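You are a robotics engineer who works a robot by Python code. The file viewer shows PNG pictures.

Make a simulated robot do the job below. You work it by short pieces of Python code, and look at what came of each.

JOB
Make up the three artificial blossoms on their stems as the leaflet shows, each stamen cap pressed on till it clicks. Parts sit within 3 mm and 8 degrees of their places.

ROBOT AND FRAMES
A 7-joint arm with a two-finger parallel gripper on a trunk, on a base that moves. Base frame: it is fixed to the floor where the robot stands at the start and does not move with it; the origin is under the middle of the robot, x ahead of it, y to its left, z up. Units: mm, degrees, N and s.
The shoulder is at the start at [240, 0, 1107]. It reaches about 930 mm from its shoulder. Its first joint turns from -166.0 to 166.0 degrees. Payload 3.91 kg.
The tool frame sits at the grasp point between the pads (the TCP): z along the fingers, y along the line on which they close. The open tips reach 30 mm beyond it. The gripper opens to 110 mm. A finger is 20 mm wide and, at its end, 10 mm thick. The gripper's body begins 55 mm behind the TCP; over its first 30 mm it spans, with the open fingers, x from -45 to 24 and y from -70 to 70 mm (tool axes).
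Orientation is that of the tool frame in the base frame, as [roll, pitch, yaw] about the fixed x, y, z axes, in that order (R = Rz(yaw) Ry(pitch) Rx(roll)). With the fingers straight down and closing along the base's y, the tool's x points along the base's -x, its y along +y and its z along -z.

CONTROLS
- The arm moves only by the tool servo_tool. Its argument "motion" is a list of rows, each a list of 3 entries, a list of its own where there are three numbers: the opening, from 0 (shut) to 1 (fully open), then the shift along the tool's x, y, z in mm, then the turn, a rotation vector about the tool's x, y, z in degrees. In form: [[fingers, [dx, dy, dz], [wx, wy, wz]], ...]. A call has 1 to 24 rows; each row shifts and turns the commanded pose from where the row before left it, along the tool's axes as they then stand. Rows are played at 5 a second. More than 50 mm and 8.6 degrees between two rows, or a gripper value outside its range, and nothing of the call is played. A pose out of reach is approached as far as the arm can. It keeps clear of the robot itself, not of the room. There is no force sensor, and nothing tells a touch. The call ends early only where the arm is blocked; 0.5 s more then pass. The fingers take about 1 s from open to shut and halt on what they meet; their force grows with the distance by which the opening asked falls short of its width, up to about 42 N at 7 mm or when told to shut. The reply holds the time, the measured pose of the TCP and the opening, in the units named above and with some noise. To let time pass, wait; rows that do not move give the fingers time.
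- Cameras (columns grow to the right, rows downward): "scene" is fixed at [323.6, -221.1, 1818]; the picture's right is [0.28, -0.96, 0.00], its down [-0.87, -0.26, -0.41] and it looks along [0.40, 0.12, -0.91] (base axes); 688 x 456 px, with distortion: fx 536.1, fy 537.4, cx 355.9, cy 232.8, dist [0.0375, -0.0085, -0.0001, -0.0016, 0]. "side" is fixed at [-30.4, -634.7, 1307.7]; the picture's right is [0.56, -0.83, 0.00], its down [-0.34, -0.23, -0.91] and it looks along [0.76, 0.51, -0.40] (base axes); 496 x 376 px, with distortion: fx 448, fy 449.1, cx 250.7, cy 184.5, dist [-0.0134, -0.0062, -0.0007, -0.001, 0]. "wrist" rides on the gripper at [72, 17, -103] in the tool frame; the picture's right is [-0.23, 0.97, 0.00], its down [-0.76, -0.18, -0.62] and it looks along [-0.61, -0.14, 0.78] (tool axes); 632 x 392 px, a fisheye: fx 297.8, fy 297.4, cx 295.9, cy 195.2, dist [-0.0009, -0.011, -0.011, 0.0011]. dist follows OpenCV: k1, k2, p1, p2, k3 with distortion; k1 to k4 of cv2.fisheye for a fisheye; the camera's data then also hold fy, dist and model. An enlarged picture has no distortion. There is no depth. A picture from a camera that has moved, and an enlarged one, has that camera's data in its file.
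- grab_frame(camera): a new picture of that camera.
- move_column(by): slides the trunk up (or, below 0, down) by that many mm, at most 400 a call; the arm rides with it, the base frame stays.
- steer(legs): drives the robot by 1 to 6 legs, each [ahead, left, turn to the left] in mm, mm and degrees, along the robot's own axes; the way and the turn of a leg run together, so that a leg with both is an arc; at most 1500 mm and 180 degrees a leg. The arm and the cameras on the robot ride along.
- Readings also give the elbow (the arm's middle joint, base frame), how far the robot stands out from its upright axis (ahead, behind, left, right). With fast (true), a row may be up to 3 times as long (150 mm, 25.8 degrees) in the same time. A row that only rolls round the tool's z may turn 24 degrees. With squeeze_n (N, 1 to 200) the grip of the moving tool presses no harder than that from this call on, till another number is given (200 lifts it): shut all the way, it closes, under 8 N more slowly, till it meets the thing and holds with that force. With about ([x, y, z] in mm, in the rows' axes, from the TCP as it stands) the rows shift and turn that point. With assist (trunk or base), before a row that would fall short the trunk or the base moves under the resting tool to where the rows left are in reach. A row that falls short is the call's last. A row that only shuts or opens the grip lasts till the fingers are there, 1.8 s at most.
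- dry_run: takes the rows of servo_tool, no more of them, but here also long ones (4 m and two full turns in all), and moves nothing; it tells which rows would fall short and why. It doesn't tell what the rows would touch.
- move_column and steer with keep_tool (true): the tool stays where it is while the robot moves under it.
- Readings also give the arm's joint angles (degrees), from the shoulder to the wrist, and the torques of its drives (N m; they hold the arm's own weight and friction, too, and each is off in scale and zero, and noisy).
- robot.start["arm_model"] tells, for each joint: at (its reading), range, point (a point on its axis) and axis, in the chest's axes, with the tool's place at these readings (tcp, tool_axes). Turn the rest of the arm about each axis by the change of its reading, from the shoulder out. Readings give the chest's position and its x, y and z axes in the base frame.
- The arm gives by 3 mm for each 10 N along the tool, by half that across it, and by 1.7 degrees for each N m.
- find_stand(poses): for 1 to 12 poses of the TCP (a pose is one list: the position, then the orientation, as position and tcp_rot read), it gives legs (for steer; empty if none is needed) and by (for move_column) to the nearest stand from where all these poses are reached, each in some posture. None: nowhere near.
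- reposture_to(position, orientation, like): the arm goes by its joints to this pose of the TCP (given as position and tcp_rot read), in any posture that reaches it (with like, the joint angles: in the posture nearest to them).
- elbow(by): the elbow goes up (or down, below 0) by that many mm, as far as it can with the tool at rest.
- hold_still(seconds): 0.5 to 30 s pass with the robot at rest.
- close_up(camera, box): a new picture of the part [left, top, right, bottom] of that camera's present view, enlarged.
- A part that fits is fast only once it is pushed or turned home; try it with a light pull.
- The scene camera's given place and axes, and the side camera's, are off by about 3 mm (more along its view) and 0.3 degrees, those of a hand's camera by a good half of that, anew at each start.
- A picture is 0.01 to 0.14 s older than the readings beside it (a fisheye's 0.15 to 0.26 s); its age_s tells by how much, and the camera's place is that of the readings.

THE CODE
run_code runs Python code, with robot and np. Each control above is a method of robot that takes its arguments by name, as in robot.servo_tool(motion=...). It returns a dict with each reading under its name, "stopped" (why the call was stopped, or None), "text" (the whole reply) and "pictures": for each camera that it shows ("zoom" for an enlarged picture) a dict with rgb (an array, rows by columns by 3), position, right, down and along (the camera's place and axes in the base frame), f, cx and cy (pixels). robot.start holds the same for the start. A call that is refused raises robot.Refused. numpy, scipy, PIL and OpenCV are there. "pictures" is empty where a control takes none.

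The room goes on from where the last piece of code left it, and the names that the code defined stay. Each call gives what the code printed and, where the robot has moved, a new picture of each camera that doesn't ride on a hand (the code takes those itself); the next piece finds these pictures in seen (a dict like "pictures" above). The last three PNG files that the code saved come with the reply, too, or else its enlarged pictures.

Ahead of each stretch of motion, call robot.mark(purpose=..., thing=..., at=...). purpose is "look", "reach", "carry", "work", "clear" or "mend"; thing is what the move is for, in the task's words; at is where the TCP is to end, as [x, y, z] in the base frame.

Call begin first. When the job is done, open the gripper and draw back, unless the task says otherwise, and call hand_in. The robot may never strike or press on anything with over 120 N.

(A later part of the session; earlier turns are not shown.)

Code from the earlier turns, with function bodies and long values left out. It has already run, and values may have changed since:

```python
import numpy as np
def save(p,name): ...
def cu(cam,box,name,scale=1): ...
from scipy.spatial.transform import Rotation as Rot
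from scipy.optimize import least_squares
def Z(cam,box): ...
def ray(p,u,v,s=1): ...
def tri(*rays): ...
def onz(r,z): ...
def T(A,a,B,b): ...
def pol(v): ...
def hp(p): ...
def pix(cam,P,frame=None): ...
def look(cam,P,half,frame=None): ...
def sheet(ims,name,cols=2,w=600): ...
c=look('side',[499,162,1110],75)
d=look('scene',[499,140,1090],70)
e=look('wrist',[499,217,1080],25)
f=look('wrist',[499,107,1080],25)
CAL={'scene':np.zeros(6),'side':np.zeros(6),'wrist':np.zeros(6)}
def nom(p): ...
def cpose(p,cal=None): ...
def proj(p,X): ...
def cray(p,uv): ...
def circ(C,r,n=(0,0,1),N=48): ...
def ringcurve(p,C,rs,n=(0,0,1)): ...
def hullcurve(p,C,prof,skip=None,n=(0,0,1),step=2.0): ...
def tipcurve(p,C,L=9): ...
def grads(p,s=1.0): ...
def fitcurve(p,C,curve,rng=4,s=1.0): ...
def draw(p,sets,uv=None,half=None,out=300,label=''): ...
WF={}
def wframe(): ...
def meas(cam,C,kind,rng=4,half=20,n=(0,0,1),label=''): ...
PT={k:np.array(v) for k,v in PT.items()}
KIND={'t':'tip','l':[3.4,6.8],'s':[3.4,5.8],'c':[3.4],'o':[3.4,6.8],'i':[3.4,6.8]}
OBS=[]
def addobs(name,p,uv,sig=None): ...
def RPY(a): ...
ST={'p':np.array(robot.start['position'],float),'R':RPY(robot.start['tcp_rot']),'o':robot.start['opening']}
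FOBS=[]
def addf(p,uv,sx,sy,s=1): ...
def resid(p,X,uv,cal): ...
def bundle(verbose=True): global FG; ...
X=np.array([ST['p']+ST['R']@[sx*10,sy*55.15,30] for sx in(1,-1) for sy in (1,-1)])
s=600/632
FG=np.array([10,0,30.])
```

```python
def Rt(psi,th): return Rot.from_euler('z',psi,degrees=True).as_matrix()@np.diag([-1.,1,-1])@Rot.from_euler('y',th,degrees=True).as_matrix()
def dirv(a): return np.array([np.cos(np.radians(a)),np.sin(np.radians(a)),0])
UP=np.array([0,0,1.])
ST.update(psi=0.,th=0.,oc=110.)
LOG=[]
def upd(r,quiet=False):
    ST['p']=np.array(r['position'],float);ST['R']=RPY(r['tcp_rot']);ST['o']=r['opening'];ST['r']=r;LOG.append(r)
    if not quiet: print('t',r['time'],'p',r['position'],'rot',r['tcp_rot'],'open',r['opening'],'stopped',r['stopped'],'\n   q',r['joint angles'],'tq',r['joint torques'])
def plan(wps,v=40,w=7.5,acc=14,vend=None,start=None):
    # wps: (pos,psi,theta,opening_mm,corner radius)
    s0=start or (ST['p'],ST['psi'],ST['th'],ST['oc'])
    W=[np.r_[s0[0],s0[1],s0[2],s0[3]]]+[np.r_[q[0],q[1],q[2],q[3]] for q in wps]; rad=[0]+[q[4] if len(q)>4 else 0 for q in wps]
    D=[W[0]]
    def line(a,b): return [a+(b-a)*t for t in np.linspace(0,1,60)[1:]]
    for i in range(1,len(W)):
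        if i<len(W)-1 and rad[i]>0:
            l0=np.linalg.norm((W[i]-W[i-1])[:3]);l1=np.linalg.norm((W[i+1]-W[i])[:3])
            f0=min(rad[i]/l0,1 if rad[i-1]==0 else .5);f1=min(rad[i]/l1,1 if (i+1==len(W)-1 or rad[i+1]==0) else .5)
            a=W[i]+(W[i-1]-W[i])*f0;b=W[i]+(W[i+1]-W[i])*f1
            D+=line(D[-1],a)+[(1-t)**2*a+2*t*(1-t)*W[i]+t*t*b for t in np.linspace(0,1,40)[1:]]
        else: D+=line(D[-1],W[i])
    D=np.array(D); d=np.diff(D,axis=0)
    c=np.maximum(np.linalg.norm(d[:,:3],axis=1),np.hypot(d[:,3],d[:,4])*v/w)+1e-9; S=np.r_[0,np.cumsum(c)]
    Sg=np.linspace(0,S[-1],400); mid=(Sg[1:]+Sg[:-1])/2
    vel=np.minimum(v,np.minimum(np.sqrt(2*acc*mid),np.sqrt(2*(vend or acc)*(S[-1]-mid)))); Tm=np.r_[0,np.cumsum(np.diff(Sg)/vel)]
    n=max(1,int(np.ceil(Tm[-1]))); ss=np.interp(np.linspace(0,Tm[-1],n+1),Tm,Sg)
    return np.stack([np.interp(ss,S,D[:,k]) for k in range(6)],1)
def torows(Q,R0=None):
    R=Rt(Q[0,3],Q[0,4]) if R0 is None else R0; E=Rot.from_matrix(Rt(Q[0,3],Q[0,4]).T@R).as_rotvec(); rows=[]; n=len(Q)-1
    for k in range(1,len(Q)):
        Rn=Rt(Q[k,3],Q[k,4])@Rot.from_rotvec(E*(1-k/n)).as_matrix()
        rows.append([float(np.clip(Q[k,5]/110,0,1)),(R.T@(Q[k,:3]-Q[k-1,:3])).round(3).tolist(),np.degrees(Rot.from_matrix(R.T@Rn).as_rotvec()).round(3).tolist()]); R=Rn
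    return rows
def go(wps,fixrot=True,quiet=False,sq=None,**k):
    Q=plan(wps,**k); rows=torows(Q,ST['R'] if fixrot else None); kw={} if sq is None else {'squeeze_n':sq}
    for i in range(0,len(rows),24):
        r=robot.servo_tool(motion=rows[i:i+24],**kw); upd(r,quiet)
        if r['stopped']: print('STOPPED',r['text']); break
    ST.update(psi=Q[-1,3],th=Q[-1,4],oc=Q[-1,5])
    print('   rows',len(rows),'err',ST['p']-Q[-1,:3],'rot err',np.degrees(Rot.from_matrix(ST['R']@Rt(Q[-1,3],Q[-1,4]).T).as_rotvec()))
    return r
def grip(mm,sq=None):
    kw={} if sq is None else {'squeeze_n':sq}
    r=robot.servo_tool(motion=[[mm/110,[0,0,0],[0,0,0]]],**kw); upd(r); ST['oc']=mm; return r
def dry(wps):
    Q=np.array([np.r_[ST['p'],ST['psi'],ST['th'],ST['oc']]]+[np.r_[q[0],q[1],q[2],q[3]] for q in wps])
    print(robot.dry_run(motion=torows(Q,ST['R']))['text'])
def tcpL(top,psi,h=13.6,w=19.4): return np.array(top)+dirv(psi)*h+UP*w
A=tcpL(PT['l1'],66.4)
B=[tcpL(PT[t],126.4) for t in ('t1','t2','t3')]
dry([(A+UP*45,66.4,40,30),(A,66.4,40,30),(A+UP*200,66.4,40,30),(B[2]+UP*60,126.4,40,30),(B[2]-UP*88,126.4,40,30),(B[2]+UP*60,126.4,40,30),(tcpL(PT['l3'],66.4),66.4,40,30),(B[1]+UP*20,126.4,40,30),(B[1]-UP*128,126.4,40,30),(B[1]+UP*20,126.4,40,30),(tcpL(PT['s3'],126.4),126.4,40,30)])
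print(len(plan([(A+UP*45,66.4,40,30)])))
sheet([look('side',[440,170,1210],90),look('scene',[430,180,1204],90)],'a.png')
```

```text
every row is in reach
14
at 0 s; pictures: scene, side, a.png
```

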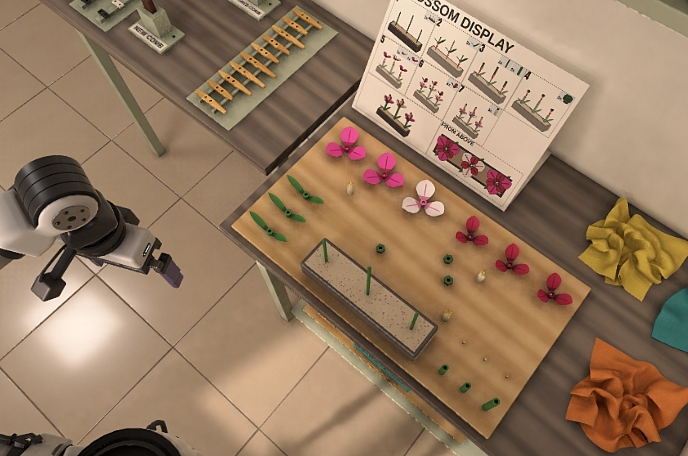

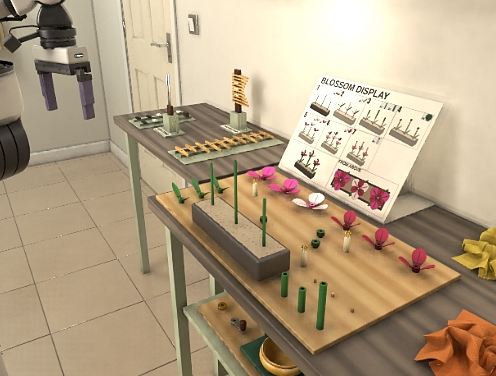

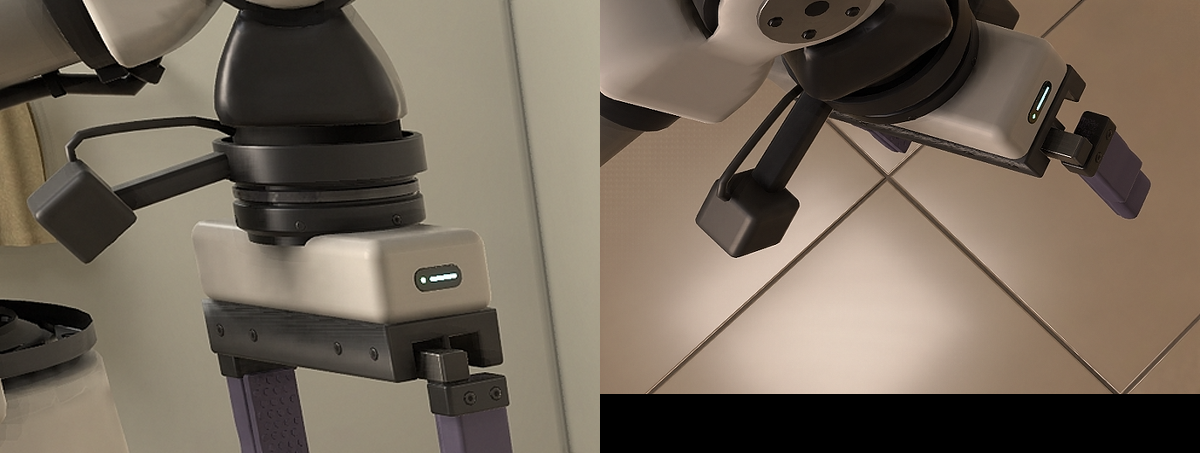

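```python
robot.mark(purpose='reach',thing='leaf pair',at=A.round(1).tolist())
go([(A+UP*120+[-25,10,0],60,37,40,60),(A+UP*35,66.4,40,30)])
w=wframe(); save(w,'a.png'); ims=[];NEW=[]
def visible(P,m=25):
    uv,d=pix('wrist',P,WF['f']); c=np.array(P)-WF['f']['position']
    return m<uv[0]<632-m and m<uv[1]<392-m and c@WF['f']['along']/d>0.55
for n in PT:
    if visible(PT[n]):
        p,uv,im=meas('wrist',PT[n],KIND[n[0]],rng=3,label=n); NEW.append((n,p,uv)); ims.append(im); print(n,resid(p,PT[n],uv,CAL))
sheet(ims,'b.png',5,200)
```

```text
t 3.2 p [716.5, 86.8, 873.4] rot [179.9, -39.8, -113.4] open 29.8 stopped None 
   q [-64.1, 90.1, 101.2, 86.5, 48.9, 82.2, 98.1] tq [-0.14, 19.54, -8.92, -0.35, -0.75, 0.03, -0.02]
   rows 14 err [ 1.01  0.02 -2.8 ] rot err [ 0.21 -0.01  0.14]
l1 [ 1.53 -0.31]
l2 [ 0.95 -0.22]
l3 [ 0.45 -0.21]
o1 [-0.09  0.01]
o2 [-0.34 -0.52]
o3 [-0.52 -1.  ]
at 3 s; pictures: scene, side, a.png, b.png
```

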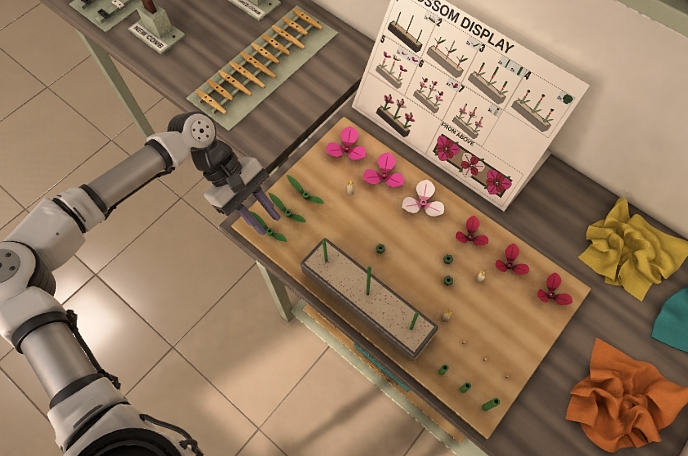

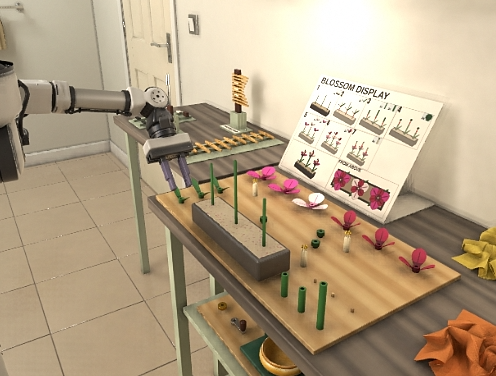

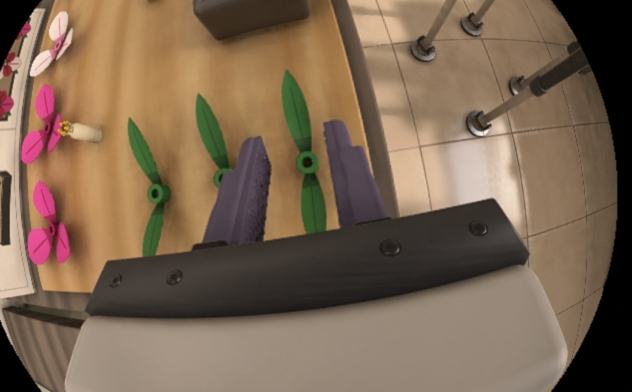

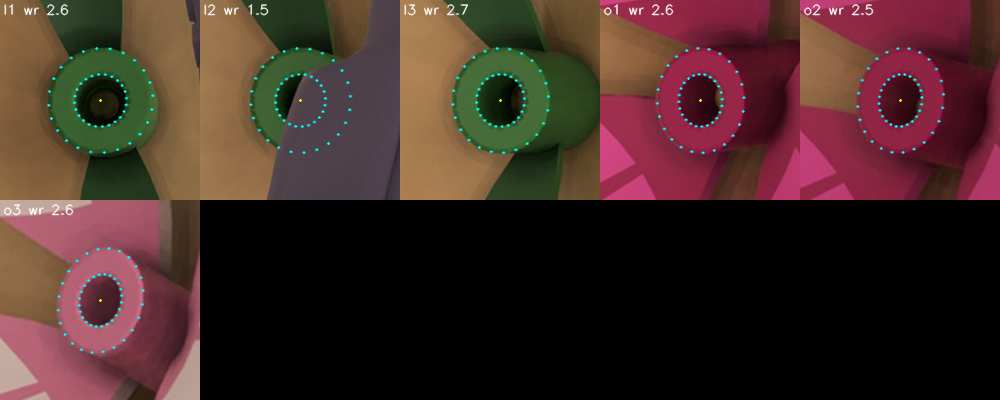

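```python
for n,p,uv in NEW: addobs(n,p,uv)
V=bundle(False); print(V); print({k:PT[k] for k in ('l1','l2','l3','t1','t2','t3')}); print(ST['r']['text'])
def fcorn(): return np.array([ST['p']+ST['R']@[sx*FG[0],sy*(ST['o']/2+FG[1]),FG[2]] for sx in(1,-1) for sy in (1,-1)])
X=fcorn(); q1=look('wrist',X.mean(0),28,WF['f']); q2=look('side',X.mean(0),30); q3=look('scene',X.mean(0),30)
sheet([draw(q,[proj(q,X),proj(q,circ(PT['l1'],7))],out=600) for q in (q1,q2,q3)],'a.png',3,600)
```

```text
finger wrist [-0.45 -0.19]
   finger wrist [0.39 0.06]
cost 8.3 FG [ 9.87  0.82 29.94]
scene [ 0.58  0.32 -6.51 -0.08  0.19  0.22] +- [1.24 1.29 1.13 0.07 0.06 0.07]
side [ 1.33  0.22 -4.43 -0.11 -0.09  0.02] +- [1.64 0.79 1.13 0.04 0.08 0.04]
wrist [-1.81  0.97 -0.96 -0.02  0.03  0.07] +- [0.28 0.36 0.7  0.06 0.07 0.07]
{(np.float64(427.2), np.float64(180.2), np.float64(1203.8)): array([-0.02,  0.04,  0.01, -0.03, -0.  ,  0.  ]), (np.float64(705.5), np.float64(102.8), np.float64(999.5)): array([ 0.05,  0.02, -0.01,  0.02,  0.01,  0.  ])}
{'l1': array([711.44,  73.68, 820.22]), 'l2': array([762.18,  51.28, 820.21]), 'l3': array([812.92,  28.9 , 820.2 ]), 't1': array([667.2 , -64.28, 958.92]), 't2': array([ 625.63, -158.36,  999.23]), 't3': array([ 584.17, -252.48,  958.93])}
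time: 3.2
position: [716.5, 86.8, 873.4]
tcp_rot: [179.9, -39.8, -113.4]
opening: 29.8
joint angles: [-64.1, 90.1, 101.2, 86.5, 48.9, 82.2, 98.1]
joint torques: [-0.14, 19.54, -8.92, -0.35, -0.75, 0.03, -0.02]
elbow: [431.4, 308.8, 1102.5]
joints allow a turn about the tool's z of: [80.0, -300.0]
trunk travel left (down, up): [-622.0, 61.0]
robot x, y, heading: [-5.0, -1.1, 0.0]
stands out: [819.0, 340.0, 374.0, 340.0]
chest position: [139.3, 0.3, 1107.7]
chest axes: [[1.0, 0.0, -0.0001], [0.0, 1.0, 0.0001], [0.0001, -0.0001, 1.0]]
at 3 s; pictures: a.png
```

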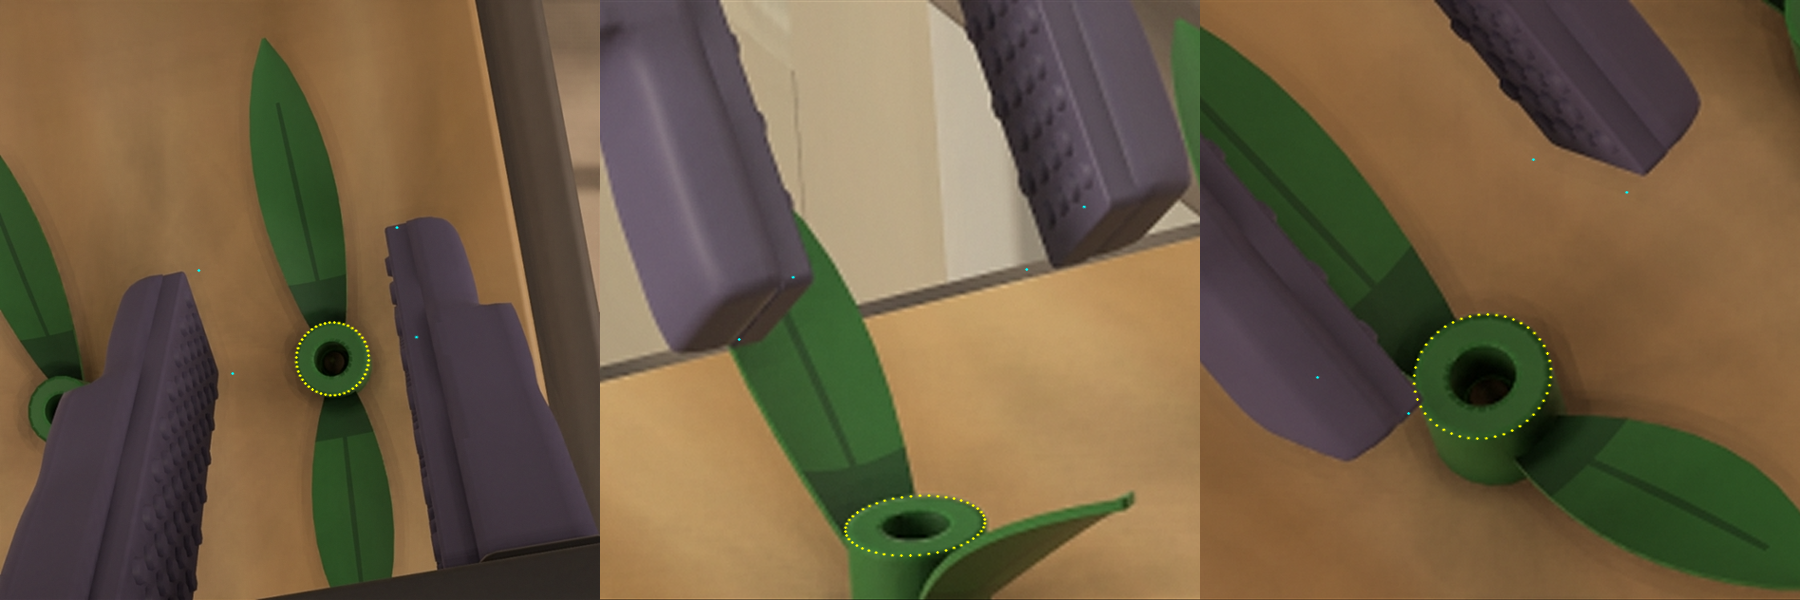

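```python
a1=Z('wrist',[90,225,200,320]);a2=Z('wrist',[370,185,540,280]);a3=look('side',ST['p']+ST['R']@[0,0,-45],75);a4=look('scene',ST['p']+ST['R']@[0,0,-45],75)
print([q['rgb'].shape for q in (a1,a2,a3,a4)])
sheet([a1,a2],'a.png',2,632); sheet([a3,a4],'b.png',2,992)
```

```text
[(632, 632, 3), (632, 632, 3), (375, 496, 3), (452, 688, 3)]
at 3 s; pictures: a.png, b.png
```

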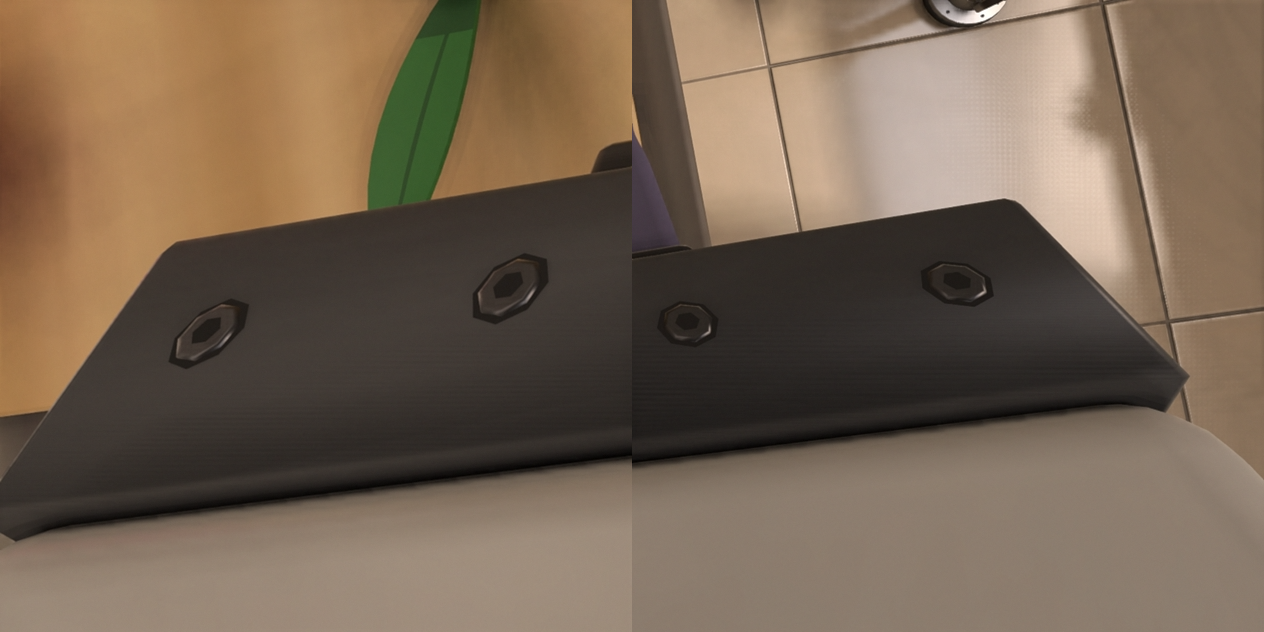

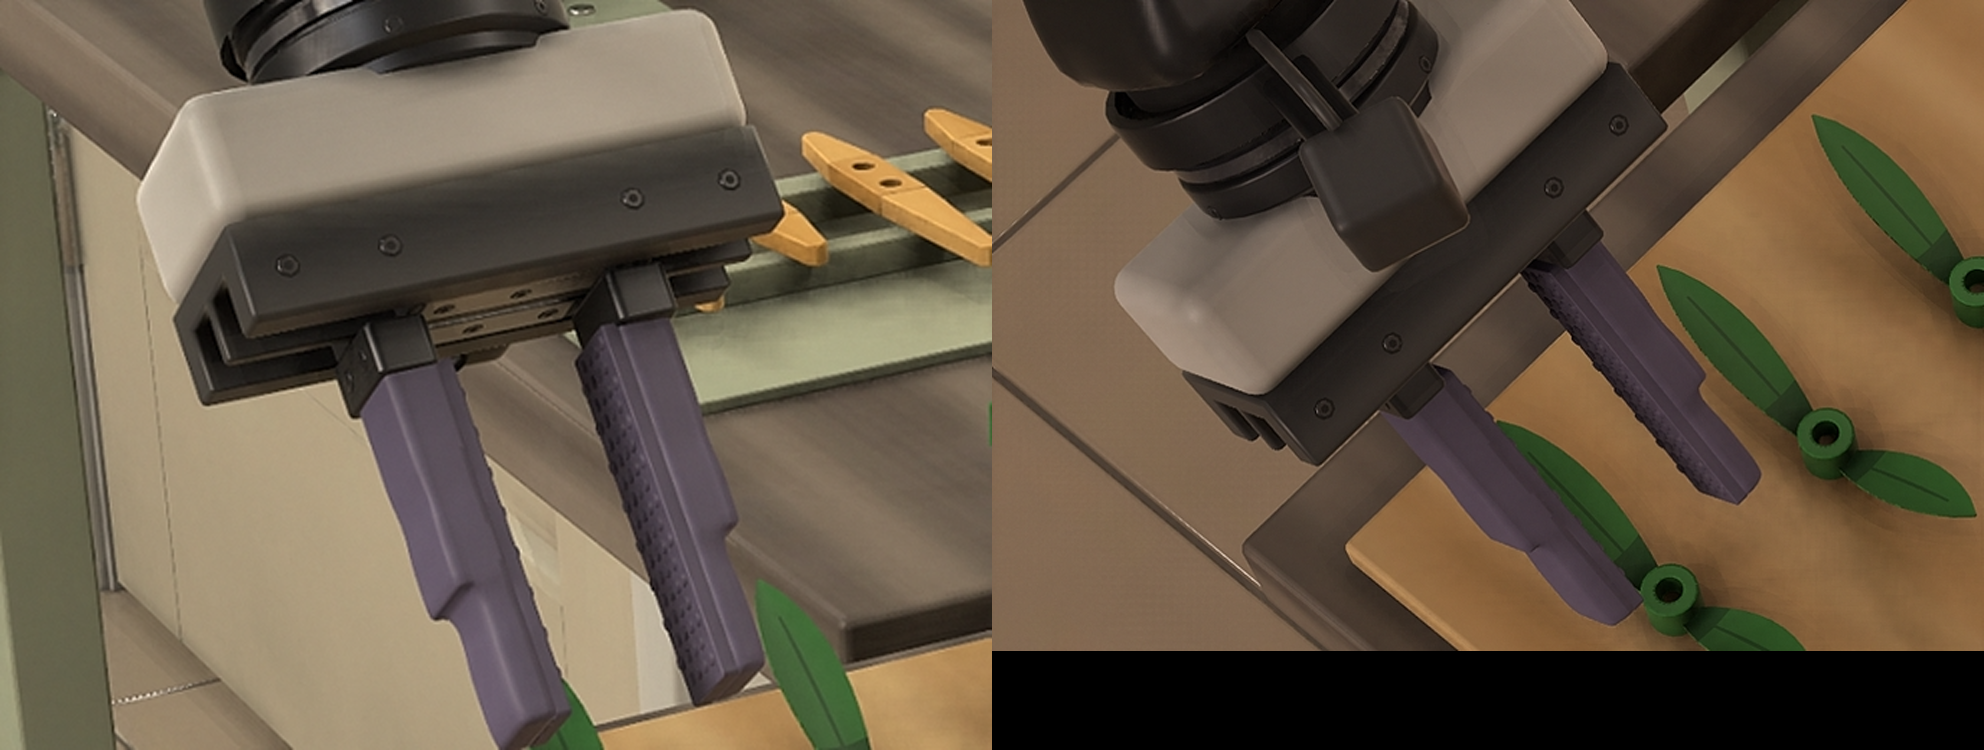

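```python
def sc(uv,s): return (np.array(uv,float)+.5)/s-.5
def totool(X): return ST['R'].T@(np.array(X)-ST['p'])
sw=[(a2,(956+1-632-2,283)),(a2,(687-632,321)),(a1,(508,286)),(a1,(206,331))]
ss=[(287,264),(390,244),(632,198),(729,178)]; sn=[(1324-992,409),(1392-992,343),(1554-992,187),(1619-992,125)]
for (q,uv),s_,n_ in zip(sw,ss,sn):
    X,e_=tri(cray(q,uv),cray(a3,sc(s_,2)),cray(a4,sc(n_,992/688))); X2,_=tri(cray(a3,sc(s_,2)),cray(a4,sc(n_,992/688))); print(totool(X),e_,totool(X2))
# fingertip corners
for wv,sd,sn_ in [((183,272),(1108-600,206),(1644-1200,175)),((217,371),(1056-600,267),(1556-1200,143)),((386,228),(813-600,276),(1421-1200,400))]:
    X,e_=tri(cray(q1,sc(wv,600/632)),cray(q2,(np.array(sd)-300)*375/600+[248,187.5]),cray(q3,(np.array(sn_)-300)*452/600+[344,226])); print(totool(X),e_)
```

```text
[ 23.91  44.27 -64.9 ] [0.23, 0.19, 0.15] [ 23.57  44.08 -64.83]
[ 23.95  23.4  -64.88] [0.27, 0.18, 0.27] [ 23.45  23.13 -64.87]
[ 23.49 -27.66 -64.76] [0.16, 0.21, 0.15] [ 23.14 -27.72 -64.78]
[ 23.83 -48.45 -64.9 ] [0.15, 0.14, 0.04] [ 23.63 -48.45 -64.85]
[  9.75 -18.27  30.31] [0.14, 0.13, 0.2]
[ -9.33 -18.46  30.48] [0.23, 0.19, 0.24]
[ 9.89 13.91 30.19] [0.24, 0.26, 0.23]
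at 3 s; pictures: none, as the robot has not moved
```

```python
TOBS=[]
def addt(p,uv,key): TOBS.append(dict(p={k:v for k,v in p.items() if k!='rgb'},uv=np.array(uv,float),key=key,P=ST['p'].copy(),R=ST['R'].copy()))
for i,((q,uv),s_,n_) in enumerate(zip(sw,ss,sn)):
    addt(q,uv,i); addt(a3,sc(s_,2),i); addt(a4,sc(n_,992/688),i)
for o in FOBS: o['g']=0
n0=len(FOBS)
for (sx,sy),(wv,sd,sn_) in zip([(1,-1),(-1,-1),(1,1)],[((183,272),(1108-600,206),(1644-1200,175)),((217,371),(1056-600,267),(1556-1200,143)),((386,228),(813-600,276),(1421-1200,400))]):
    addf(q1,wv,sx,sy,600/632); addf(q2,(np.array(sd)-300)*375/600+[248,187.5],sx,sy); addf(q3,(np.array(sn_)-300)*452/600+[344,226],sx,sy)
for o in FOBS[n0:]: o['g']=1
EX=np.array([9.8,.8,30,23.7,46.3,25.5,-64.9,0,0])
def bundle(verbose=False):
    global FG,EX
    names=sorted({o['name'] for o in OBS}); cams=['scene','side','wrist']; m=18+len(EX)
    vk=sorted({tuple(o['p']['position']) for o in OBS if o['p']['cam']=='wrist'})
    def un(x): 
        n=m+3*len(names)
        return {c:x[6*i:6*i+6] for i,c in enumerate(cams)},x[18:m],{k:x[m+3*i:m+3+3*i] for i,k in enumerate(names)},{k:x[n+6*i:n+6*i+6] for i,k in enumerate(vk)}
    def F(x,rep=False):
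        cal,fg,P,V=un(x); r=[]
        for c in cams: r+=list(cal[c]/(np.array([3,3,5,.3,.3,.3]) if c!='wrist' else np.array([1.7,1.7,3,.18,.18,.18])))
        for k in vk: r+=list(V[k]/np.array([.2,.2,.2,.05,.05,.05]))
        r+=list((fg-[10,0.8,30,24,46,25,-65,0,0])/[1,.7,.3,1,3,3,2,3,1])
        for o in OBS:
            cc=cal if o['p']['cam']!='wrist' else {'wrist':cal['wrist']+V[tuple(o['p']['position'])]}
            e_=resid(o['p'],P[o['name']],o['uv'],cc); r+=list(e_/(o['sig'] or 0.1))
            if rep and np.abs(e_).max()>0.25: print('  ',o['name'],o['p']['cam'],e_)
        for o in FOBS:
            X=o['P']+o['R']@np.array([o['sx']*fg[0],o['sy']*(o['o']/2+fg[1])+fg[7+o['g']],fg[2]]); e_=resid(o['p'],X,o['uv'],cal); r+=list(e_/0.3)
            if rep and np.abs(e_).max()>0.5: print('   finger',o['p']['cam'],e_)
        for o in TOBS:
            X=o['P']+o['R']@np.array([fg[3],[fg[4],fg[5],-fg[5],-fg[4]][o['key']],fg[6]]); e_=resid(o['p'],X,o['uv'],cal); r+=list(e_/0.2)
            if rep and np.abs(e_).max()>0.4: print('   screw',o['p']['cam'],e_)
        for g in (['l1','l2','l3'],['o1','o2','o3','i1','i2','i3'],['s1','s2'],['t1','t3'],['c2','c3']):
            z=np.array([P[k][2] for k in g]); r+=list((z-z.mean())/0.1)
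        return np.array(r)
    x0=np.concatenate([CAL[c] for c in cams]+[EX]+[PT[k] for k in names]+[np.zeros(6)]*len(vk))
    s=least_squares(F,x0,loss='soft_l1',f_scale=2,max_nfev=30); cal,EX,P,V=un(s.x); FG=EX[:3]; CAL.update(cal); PT.update(P); F(s.x,True)
    sd=un(np.sqrt(np.diag(np.linalg.inv(s.jac.T@s.jac))))
    print('cost',round(s.cost,1),'EX',EX)
    for c in cams: print(c,CAL[c],'+-',sd[0][c])
    for k in names:
        if verbose or k[0]=='t': print(k,PT[k],sd[2][k])
    print('V',np.array(list(V.values())))
bundle(True)
```

```text
finger wrist [ 0.23 -0.63]
   finger wrist [-0.69 -0.08]
   finger wrist [0.23 0.56]
cost 25.5 EX [  9.71   1.1   29.71  23.88  46.17  25.34 -65.42   1.88  -0.19]
scene [-1.19 -0.6  -5.21 -0.2   0.18  0.27] +- [1.1  1.05 0.85 0.05 0.06 0.06]
side [-1.1  -0.76 -2.84 -0.16 -0.1   0.09] +- [1.44 0.66 0.85 0.03 0.07 0.04]
wrist [ 0.11  1.16 -1.23  0.08 -0.    0.12] +- [0.15 0.27 0.37 0.05 0.06 0.06]
c2 [ 751.19 -289.65  822.95] [0.51 0.38 0.39]
c3 [ 707.01 -299.37  822.97] [0.51 0.4  0.39]
i1 [ 813.89 -323.21  818.71] [0.57 0.4  0.4 ]
i2 [ 775.31 -410.66  818.73] [0.65 0.46 0.41]
i3 [ 736.71 -498.11  818.73] [0.74 0.53 0.41]
l1 [709.5   74.87 821.05] [0.18 0.25 0.33]
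l2 [760.    52.46 821.02] [0.2  0.26 0.34]
l3 [810.51  30.09 820.97] [0.24 0.28 0.34]
o1 [947.88 -19.71 818.74] [0.37 0.38 0.4 ]
o2 [ 905.25 -116.23  818.7 ] [0.4  0.36 0.39]
o3 [ 862.59 -212.81  818.7 ] [0.47 0.36 0.4 ]
s1 [ 532.6  -325.32  854.45] [0.5  0.5  0.37]
s2 [ 513.08 -369.55  854.48] [0.54 0.55 0.37]
s3 [ 493.72 -413.75  894.62] [0.61 0.59 0.39]
t1 [665.5  -62.74 959.4 ] [0.28 0.27 0.34]
t2 [ 624.16 -156.53  999.54] [0.39 0.32 0.35]
t3 [ 582.59 -250.45  959.42] [0.46 0.41 0.34]
V [[-0.39 -0.11  0.03  0.   -0.08  0.  ]
 [ 0.2  -0.04 -0.04  0.02  0.05  0.02]]
at 3 s; pictures: none, as the robot has not moved
```

```python
A=tcpL(PT['l1'],66.4)
robot.mark(purpose='reach',thing='leaf pair',at=A.round(1).tolist())
go([(A+UP*12,66.4,40,26,10),(A+UP*0.3,66.4,40,26)],v=20,acc=8,vend=4)
wframe(); p,uv,im=meas('wrist',PT['l1'],KIND['l'],rng=3,label='l1'); print(resid(p,PT['l1'],uv,CAL)); NEW=[('l1',p,uv)]
X=fcorn(); q1=look('wrist',X.mean(0),28,WF['f']); q2=look('side',X.mean(0),30)
sheet([draw(q,[proj(q,X),proj(q,circ(PT['l1'],7))],out=600) for q in (q1,q2)],'a.png',2,600)
```

```text
t 4.6 p [715.0, 87.5, 841.6] rot [180.0, -39.8, -113.4] open 27.1 stopped None 
   q [-64.0, 88.5, 103.7, 85.9, 50.1, 80.2, 99.8] tq [0.17, 19.03, -8.76, -0.43, -0.78, 0.1, 0.0]
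   rows 5 err [0.06 0.17 0.85] rot err [ 0.18 -0.08  0.2 ]
[-2.37 -1.33]
at 5 s; pictures: scene, side, a.png
```

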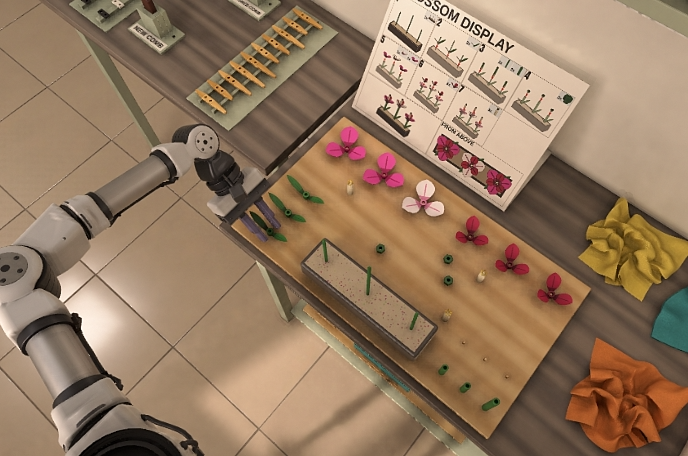

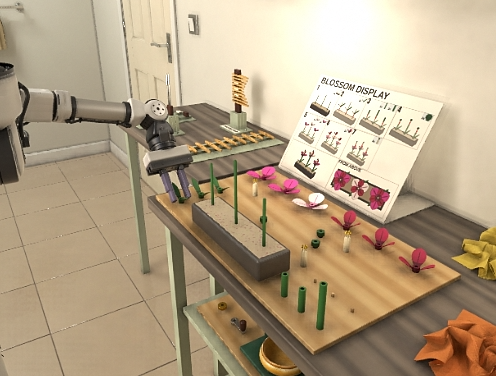

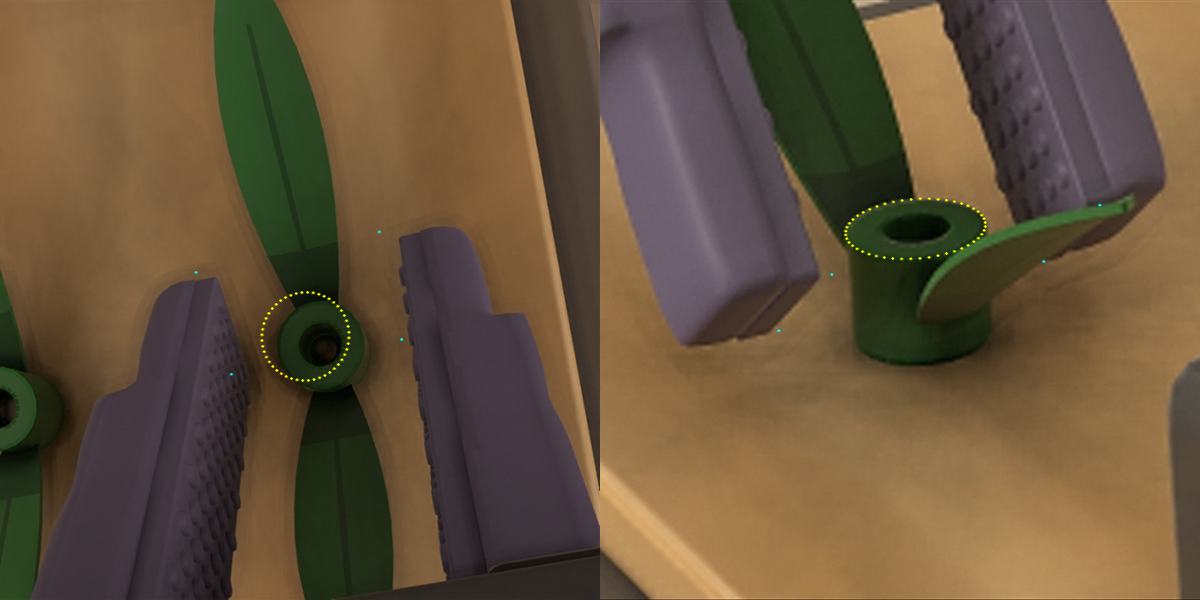

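```python
for r_,pp in [(robot.start,e),(LOG[0],a1),(LOG[1],q1)]:
    R=RPY(r_['tcp_rot']); Rn,tn=nom(pp); print(R.T@(tn-r_['position']),(R.T@Rn).round(4).ravel().tolist(),pp['age_s'])
w=wframe(); save(w,'a.png'); print({k:v for k,v in w.items() if k!='rgb'}); print({k:v for k,v in q1.items() if k!='rgb'})
def screws(): return np.array([ST['p']+ST['R']@[EX[3],y,EX[6]] for y in (EX[4],EX[5],-EX[5],-EX[4])])
X=np.vstack([screws(),fcorn()])
b1=Z('wrist',[90,225,200,320]);b2=Z('wrist',[370,185,540,280]);b3=look('side',ST['p']+ST['R']@[0,0,-25],65);b4=look('scene',ST['p']+ST['R']@[0,0,-25],65)
sheet([draw(q,[proj(q,X)],out=700) for q in (b1,b2,b3,b4)],'b.png',2,700)
```

```text
[  71.93   17.9  -102.63] [-0.2254, -0.763, -0.6058, 0.9743, -0.1776, -0.1389, -0.0016, -0.6215, 0.7834] 0.153
[  72.79   16.63 -103.45] [-0.2273, -0.7624, -0.6059, 0.9738, -0.1769, -0.1427, 0.0016, -0.6224, 0.7827] 0.168
[  71.73   19.41 -104.63] [-0.2267, -0.7615, -0.6073, 0.974, -0.1781, -0.1403, -0.0013, -0.6233, 0.782] 0.177
{'position': array([701.9, 106.1, 967.9]), 'right': array([-0.82,  0.55, -0.14]), 'down': array([ 0.55,  0.83, -0.01]), 'along': array([ 0.12, -0.09, -0.99]), 'f': 297.8, 'cx': 295.9, 'cy': 195.2, 'fy': 297.4, 'dist': array([-0.  , -0.01, -0.01,  0.  ]), 'model': 'fisheye', 'age_s': 0.177, 'cam': 'wrist'}
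{'position': array([701.9, 106.1, 967.9]), 'right': array([-0.82,  0.55, -0.14]), 'down': array([ 0.55,  0.83, -0.01]), 'along': array([ 0.12, -0.09, -0.99]), 'f': 997.7, 'cx': 336.5, 'cy': 496.5, 'age_s': 0.177, 'cam': 'wrist'}
at 5 s; pictures: a.png, b.png
```

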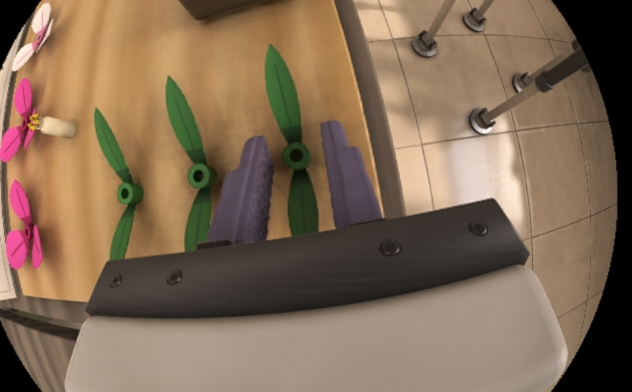

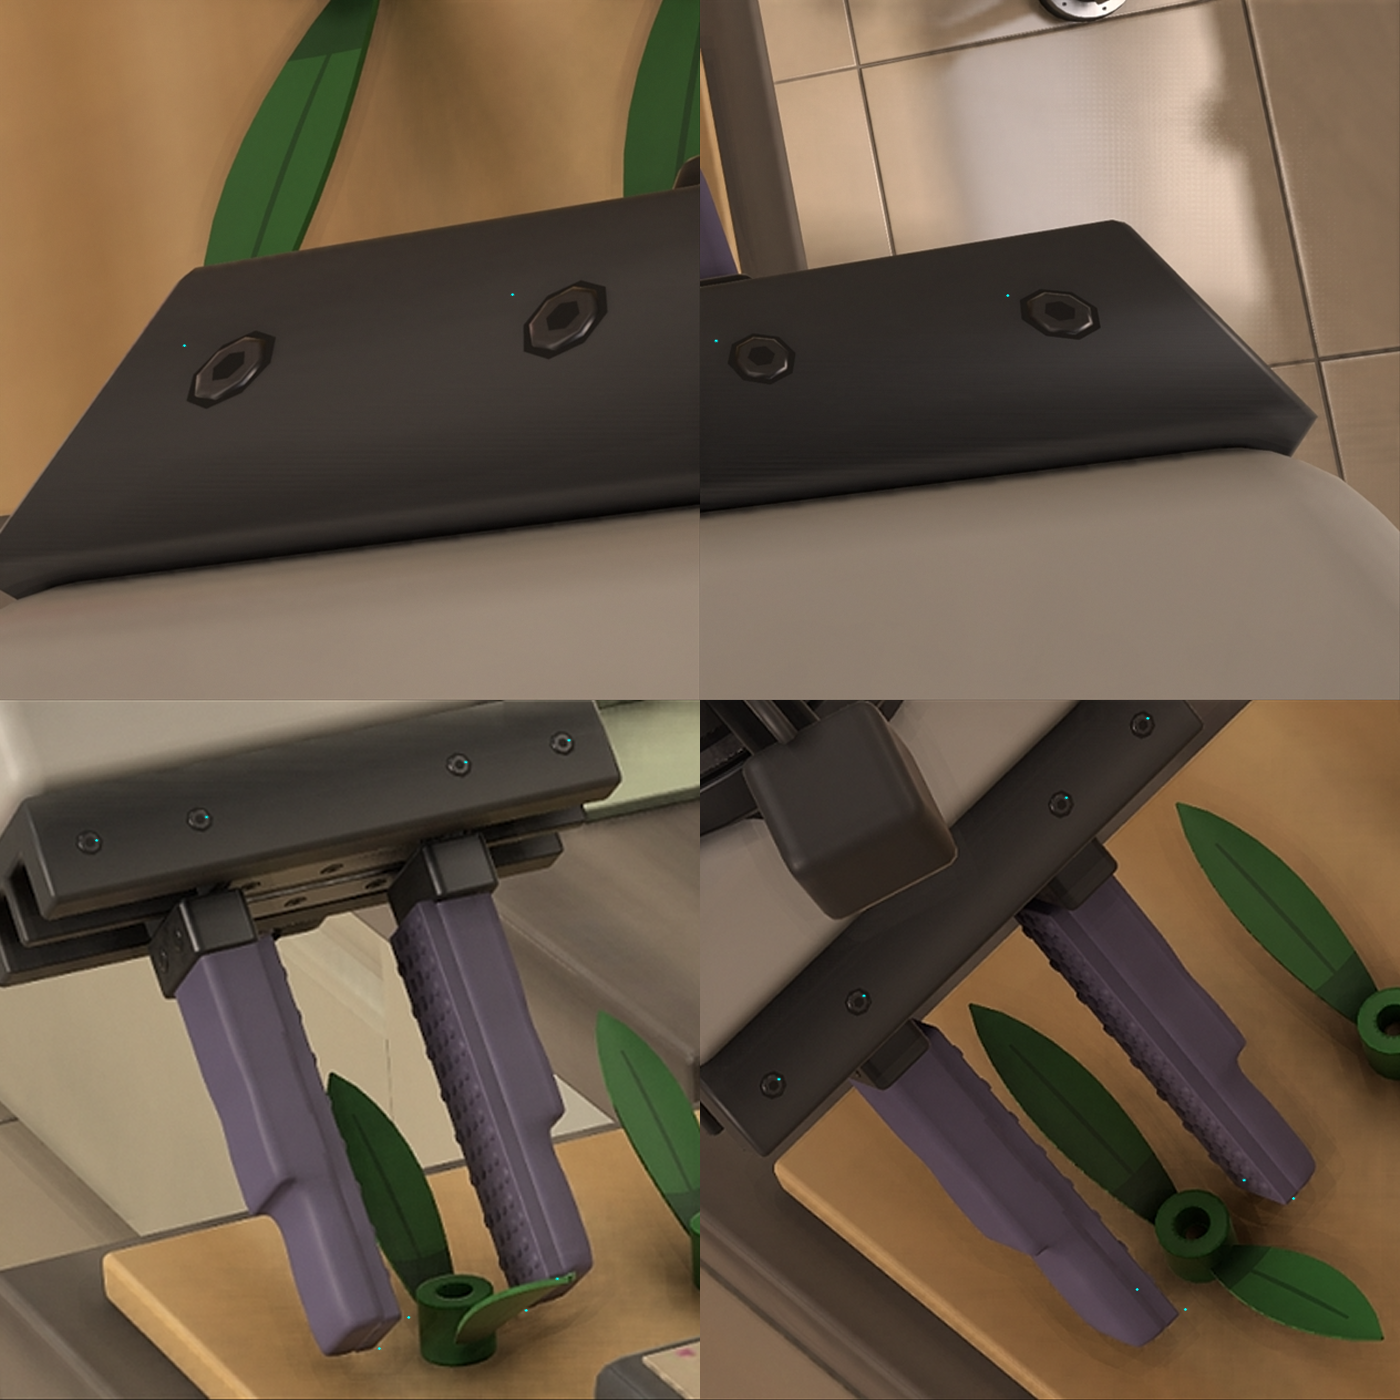

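```python
Rw0=np.array([[-0.2265,-0.7623,-0.6063],[0.974,-0.1775,-0.1406],[-0.0004,-0.6224,0.7827]]);U,_,Vt=np.linalg.svd(Rw0);Rw0=U@Vt; tw0=np.array([72,17.,-103])
STOPS=[]
def newstop(r,wf):
    Rn,tn=nom(wf); R2=Rn@Rw0.T; R1=RPY(r['tcp_rot']); Rm=Rot.from_matrix([R1,R2]).mean().as_matrix()
    p1=np.array(r['position'],float); p2=tn-Rm@tw0
    STOPS.append(dict(p0=(p1+p2)/2,R0=Rm,x=np.zeros(6),o=r['opening'],reads=(p1,p2))); return len(STOPS)-1
def spose(k,x=None):
    s=STOPS[k]; x=s['x'] if x is None else x
    return Rot.from_rotvec(np.radians(x[3:])).as_matrix()@s['R0'],s['p0']+x[:3]
def cpose(p,cal=None,x=None):
    c=(cal or CAL)[p['cam']]
    if p['cam']=='wrist':
        Rs,ps=spose(p['stop'],x); R,t=Rs@Rw0,ps+Rs@tw0
    else:
        if '_n' not in p: p['_n']=nom(p)
        R,t=p['_n']
    return R@Rot.from_rotvec(np.radians(c[3:])).as_matrix(),t+R@c[:3]
def resid(p,X,uv,cal=None,x=None):
    R,t=cpose(p,cal,x); c=(X-t)@R; return np.array([c[0]-(uv[0]-p['cx'])/p['f']*c[2],c[1]-(uv[1]-p['cy'])/p['f']*c[2]])*c[2]/np.linalg.norm(c)
def Z(cam,box): 
    p=robot.close_up(camera=cam,box=[int(round(b)) for b in box])['pictures']['zoom']; p['cam']=cam; p['stop']=len(STOPS)-1; return p
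newstop(robot.start,e);newstop(LOG[0],a1);newstop(LOG[1],q1)
key={tuple(e['position']):0,tuple(a1['position']):1}
for o in OBS:
    if o['p']['cam']=='wrist': o['p']['stop']=key[tuple(o['p']['position'])]
for o in FOBS: o['stop']=o['p']['stop']=o['g']
for o in TOBS: o['stop']=o['p']['stop']=1
SIG=np.array([.7,.7,.7,.07,.07,.07]); EX=EX[:7]
def bundle(verbose=False):
    global FG,EX
    names=sorted({o['name'] for o in OBS}); cams=['scene','side','wrist']; m=25; n=m+3*len(names)
    def un(x): return {c:x[6*i:6*i+6] for i,c in enumerate(cams)},x[18:m],{k:x[m+3*i:m+3+3*i] for i,k in enumerate(names)},x[n:].reshape(-1,6)
    def F(x,rep=False):
        cal,fg,P,V=un(x); r=[]
        for c in cams: r+=list(cal[c]/(np.array([3,3,5,.3,.3,.3]) if c!='wrist' else np.array([1.7,1.7,3,.18,.18,.18])))
        r+=list((V/SIG).ravel())
        r+=list((fg-[10,0.8,30,24,46,25,-65])/[1,.7,.2,1,3,3,2])
        for o in OBS:
            e_=resid(o['p'],P[o['name']],o['uv'],cal,V[o['p']['stop']] if o['p']['cam']=='wrist' else None); r+=list(e_/(o['sig'] or 0.08))
            if rep and np.abs(e_).max()>0.2: print('  ',o['name'],o['p']['cam'],o['p'].get('stop'),e_)
        for o in FOBS+TOBS:
            R,pp=spose(o['stop'],V[o['stop']])
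            Xt=[o['sx']*fg[0],o['sy']*(STOPS[o['stop']]['o']/2+fg[1]),fg[2]] if 'sx' in o else [fg[3],[fg[4],fg[5],-fg[5],-fg[4]][o['key']],fg[6]]
            e_=resid(o['p'],pp+R@Xt,o['uv'],cal,V[o['stop']]); r+=list(e_/(0.3 if 'sx' in o else .15))
            if rep and np.abs(e_).max()>0.4: print('   tool','sx' in o,o['p']['cam'],o['stop'],e_)
        for g in (['l1','l2','l3'],['o1','o2','o3','i1','i2','i3'],['s1','s2'],['t1','t3'],['c2','c3']):
            z=np.array([P[k][2] for k in g]); r+=list((z-z.mean())/0.05)
        return np.array(r)
    x0=np.concatenate([CAL[c] for c in cams]+[EX]+[PT[k] for k in names]+[s['x'] for s in STOPS])
    s=least_squares(F,x0,loss='soft_l1',f_scale=2,max_nfev=12); cal,EX,P,V=un(s.x); FG=EX[:3]; CAL.update(cal); PT.update(P); F(s.x,True)
    for st,v in zip(STOPS,V): st['x']=v
    ST['R'],ST['p']=spose(len(STOPS)-1)
    sd=un(np.sqrt(np.diag(np.linalg.inv(s.jac.T@s.jac))))
    print('cost',round(s.cost,1),'EX',EX)
    for c in cams: print(c,CAL[c],'+-',sd[0][c])
    for k in names:
        if verbose or k[0]=='t': print(k,PT[k],sd[2][k])
    print('V',V[-4:])
ST['R'],ST['p']=spose(2); ims=[]
for n in ['l1','l2','l3','o1','o2','o3']:
    p,uv,im=meas('wrist',PT[n],KIND[n[0]],rng=4,label=n); addobs(n,p,uv); ims.append(im)
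for i,X in enumerate(screws()):
    for cam in ('side','scene'):
        p,uv,im=meas(cam,X,[2.3],rng=3,n=ST['R'][:,0],label='screw%d'%i); ims.append(im); TOBS.append(dict(p={k:v for k,v in p.items() if k!='rgb'},uv=uv,key=i,stop=2))
sheet(ims,'a.png',7,200)
bundle(True); print(ST['p'],A,np.degrees(Rot.from_matrix(ST['R']@Rt(66.4,40).T).as_rotvec()))
for k in range(3): print(spose(k)[1],STOPS[k]['reads'])
```

```text
l1 wrist 1 [0.3  0.03]
   l1 wrist 2 [-0.38 -0.11]
   l2 wrist 2 [-0.54 -0.13]
   l3 wrist 2 [-0.45 -0.1 ]
   tool True wrist 0 [-0.01 -0.45]
   tool True wrist 0 [-0.56  0.21]
   tool True side 0 [0.92 0.25]
   tool True wrist 1 [0.04 0.56]
   tool True side 1 [-0.44 -0.1 ]
   tool False side 2 [ 0.28 -0.48]
   tool False side 2 [ 0.22 -0.58]
cost 91.4 EX [  9.69   1.13  29.73  23.73  46.08  25.29 -65.1 ]
scene [-1.17 -0.62 -5.22 -0.2   0.18  0.29] +- [1.1  1.03 2.03 0.05 0.06 0.06]
side [-1.09 -0.75 -2.85 -0.15 -0.1   0.11] +- [1.42 0.69 2.16 0.03 0.07 0.04]
wrist [-0.16  1.   -1.33  0.15 -0.12  0.14] +- [0.14 0.24 0.4  0.05 0.06 0.06]
c2 [ 751.2  -289.64  822.96] [0.67 0.91 0.57]
c3 [ 707.01 -299.36  822.97] [0.65 0.92 0.56]
i1 [ 813.89 -323.21  818.72] [0.74 0.99 0.59]
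i2 [ 775.29 -410.66  818.73] [0.78 1.13 0.59]
i3 [ 736.68 -498.11  818.72] [0.84 1.29 0.59]
l1 [709.53  74.92 821.05] [0.46 0.46 0.53]
l2 [760.04  52.5  821.03] [0.51 0.48 0.53]
l3 [810.54  30.13 820.98] [0.57 0.52 0.54]
o1 [947.91 -19.71 818.75] [0.79 0.64 0.59]
o2 [ 905.27 -116.24  818.73] [0.74 0.71 0.59]
o3 [ 862.58 -212.84  818.75] [0.73 0.82 0.59]
s1 [ 532.62 -325.29  854.44] [0.68 0.96 0.52]
s2 [ 513.11 -369.51  854.45] [0.73 1.05 0.52]
s3 [ 493.71 -413.72  894.62] [0.79 1.13 0.52]
t1 [665.53 -62.74 959.44] [0.47 0.55 0.5 ]
t2 [ 624.15 -156.56  999.6 ] [0.53 0.67 0.51]
t3 [ 582.6  -250.44  959.44] [0.6  0.82 0.5 ]
V [[-0.03  0.1   0.05  0.1  -0.04  0.1 ]
 [-0.07  0.24 -0.03  0.04  0.06  0.01]
 [-0.12 -0.51 -0.21  0.08 -0.1  -0.02]]
[714.03  88.08 841.93] [714.94  87.33 840.45] [ 0.3  -0.19  0.16]
[ 499.09  162.6  1101.04] (array([ 499.1,  162. , 1101.2]), array([ 499.14,  163.01, 1100.79]))
[716.59  86.79 873.81] (array([716.5,  86.8, 873.4]), array([716.83,  86.29, 874.28]))
[714.03  88.08 841.93] (array([715. ,  87.5, 841.6]), array([713.3 ,  89.69, 842.67]))
at 5 s; pictures: a.png
```

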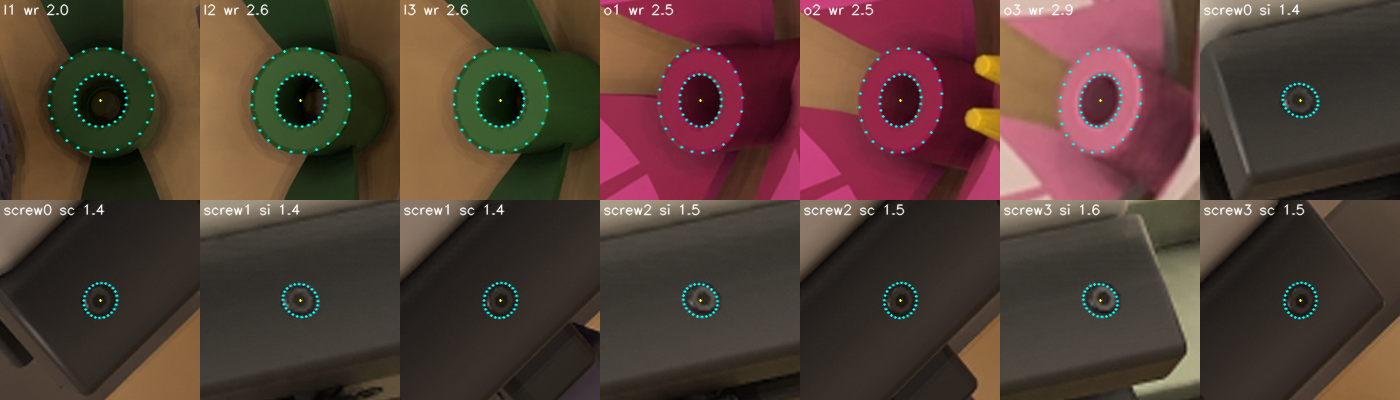

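```python
class _S: pass
def gn(F,x0,loss=None,f_scale=2,max_nfev=None,it=5):
    x=np.array(x0,float); r0=F(x); J=np.stack([(F(x+1e-4*np.eye(len(x))[i])-r0)/1e-4 for i in range(len(x))],1)
    for k in range(25):
        r=F(x); w=np.ones_like(r) if k==0 else (1+(r/f_scale)**2)**-0.5
        x=x-np.linalg.lstsq(J*w[:,None],r*w,rcond=None)[0]
    s=_S(); s.x=x; s.jac=J*w[:,None]; s.cost=float((F(x)**2).sum()/2); return s
least_squares=gn
bundle(); bundle(True); print(ST['p'],tcpL(PT['l1'],66.4),np.degrees(Rot.from_matrix(ST['R']@Rt(66.4,40).T).as_rotvec()))
for k in range(3): print(spose(k)[1],STOPS[k]['reads'])
```

```text
l1 wrist 1 [ 0.39 -0.03]
   l1 wrist 2 [-0.2  0. ]
   l2 wrist 2 [-0.47 -0.02]
   l3 wrist 2 [-0.45 -0.02]
   tool True wrist 0 [ 0.16 -0.5 ]
   tool True wrist 0 [-0.49  0.02]
   tool True side 1 [-0.41 -0.13]
cost 83.3 EX [  9.68   1.12  30.01  23.54  45.97  25.23 -64.63]
scene [-1.03  0.74 -2.66 -0.1   0.15  0.24] +- [1.06 0.97 1.94 0.05 0.05 0.06]
side [-1.13 -0.49 -0.02 -0.13 -0.11  0.06] +- [1.36 0.66 2.06 0.03 0.07 0.04]
wrist [-0.55  0.68 -1.    0.05 -0.02  0.06] +- [0.12 0.21 0.36 0.05 0.05 0.06]
t1 [665.73 -62.48 959.29] [0.46 0.54 0.48]
t2 [ 624.36 -156.15  999.43] [0.52 0.65 0.49]
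t3 [ 583.07 -249.78  959.3 ] [0.58 0.8  0.48]
V [[-0.1  -0.08 -0.19  0.12 -0.03  0.06]
 [ 0.14  0.47  0.24 -0.04  0.04 -0.02]
 [ 0.06 -0.49 -0.1  -0.02 -0.15 -0.01]]
   l1 wrist 1 [ 0.39 -0.03]
   l1 wrist 2 [-0.2  0. ]
   l2 wrist 2 [-0.47 -0.02]
   l3 wrist 2 [-0.45 -0.02]
   tool True wrist 0 [ 0.16 -0.5 ]
   tool True wrist 0 [-0.49  0.02]
   tool True side 1 [-0.41 -0.13]
cost 83.3 EX [  9.68   1.12  30.01  23.54  45.97  25.23 -64.63]
scene [-1.03  0.74 -2.66 -0.1   0.15  0.24] +- [1.06 0.97 1.94 0.05 0.05 0.06]
side [-1.13 -0.49 -0.02 -0.13 -0.11  0.06] +- [1.36 0.65 2.06 0.03 0.07 0.04]
wrist [-0.55  0.68 -1.    0.05 -0.02  0.06] +- [0.12 0.21 0.36 0.05 0.05 0.06]
c2 [ 751.61 -288.68  823.11] [0.64 0.88 0.54]
c3 [ 707.51 -298.4   823.11] [0.63 0.89 0.54]
i1 [ 814.22 -322.12  818.89] [0.72 0.95 0.56]
i2 [ 775.75 -409.39  818.89] [0.76 1.09 0.56]
i3 [ 737.26 -496.64  818.89] [0.81 1.24 0.56]
l1 [709.75  75.01 821.17] [0.45 0.45 0.51]
l2 [760.27  52.68 821.16] [0.5  0.47 0.51]
l3 [810.72  30.4  821.14] [0.56 0.5  0.51]
o1 [947.9  -19.15 818.89] [0.77 0.62 0.56]
o2 [ 905.37 -115.51  818.88] [0.72 0.69 0.56]
o3 [ 862.82 -211.93  818.88] [0.71 0.79 0.56]
s1 [ 533.47 -324.4   854.42] [0.65 0.93 0.5 ]
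s2 [ 514.06 -368.51  854.42] [0.7  1.01 0.5 ]
s3 [ 494.67 -412.63  894.51] [0.76 1.09 0.5 ]
t1 [665.73 -62.48 959.29] [0.46 0.54 0.48]
t2 [ 624.36 -156.15  999.43] [0.52 0.65 0.49]
t3 [ 583.07 -249.78  959.3 ] [0.58 0.8  0.48]
V [[-0.1  -0.08 -0.18  0.12 -0.03  0.06]
 [ 0.14  0.47  0.24 -0.04  0.04 -0.02]
 [ 0.06 -0.49 -0.1  -0.02 -0.15 -0.01]]
[714.21  88.11 842.03] [715.2   87.47 840.57] [ 0.2  -0.23  0.18]
[ 499.01  162.42 1100.81] (array([ 499.1,  162. , 1101.2]), array([ 499.14,  163.01, 1100.79]))
[716.8   87.02 874.08] (array([716.5,  86.8, 873.4]), array([716.83,  86.29, 874.28]))
[714.21  88.11 842.03] (array([715. ,  87.5, 841.6]), array([713.3 ,  89.69, 842.67]))
at 5 s; pictures: none, as the robot has not moved
```

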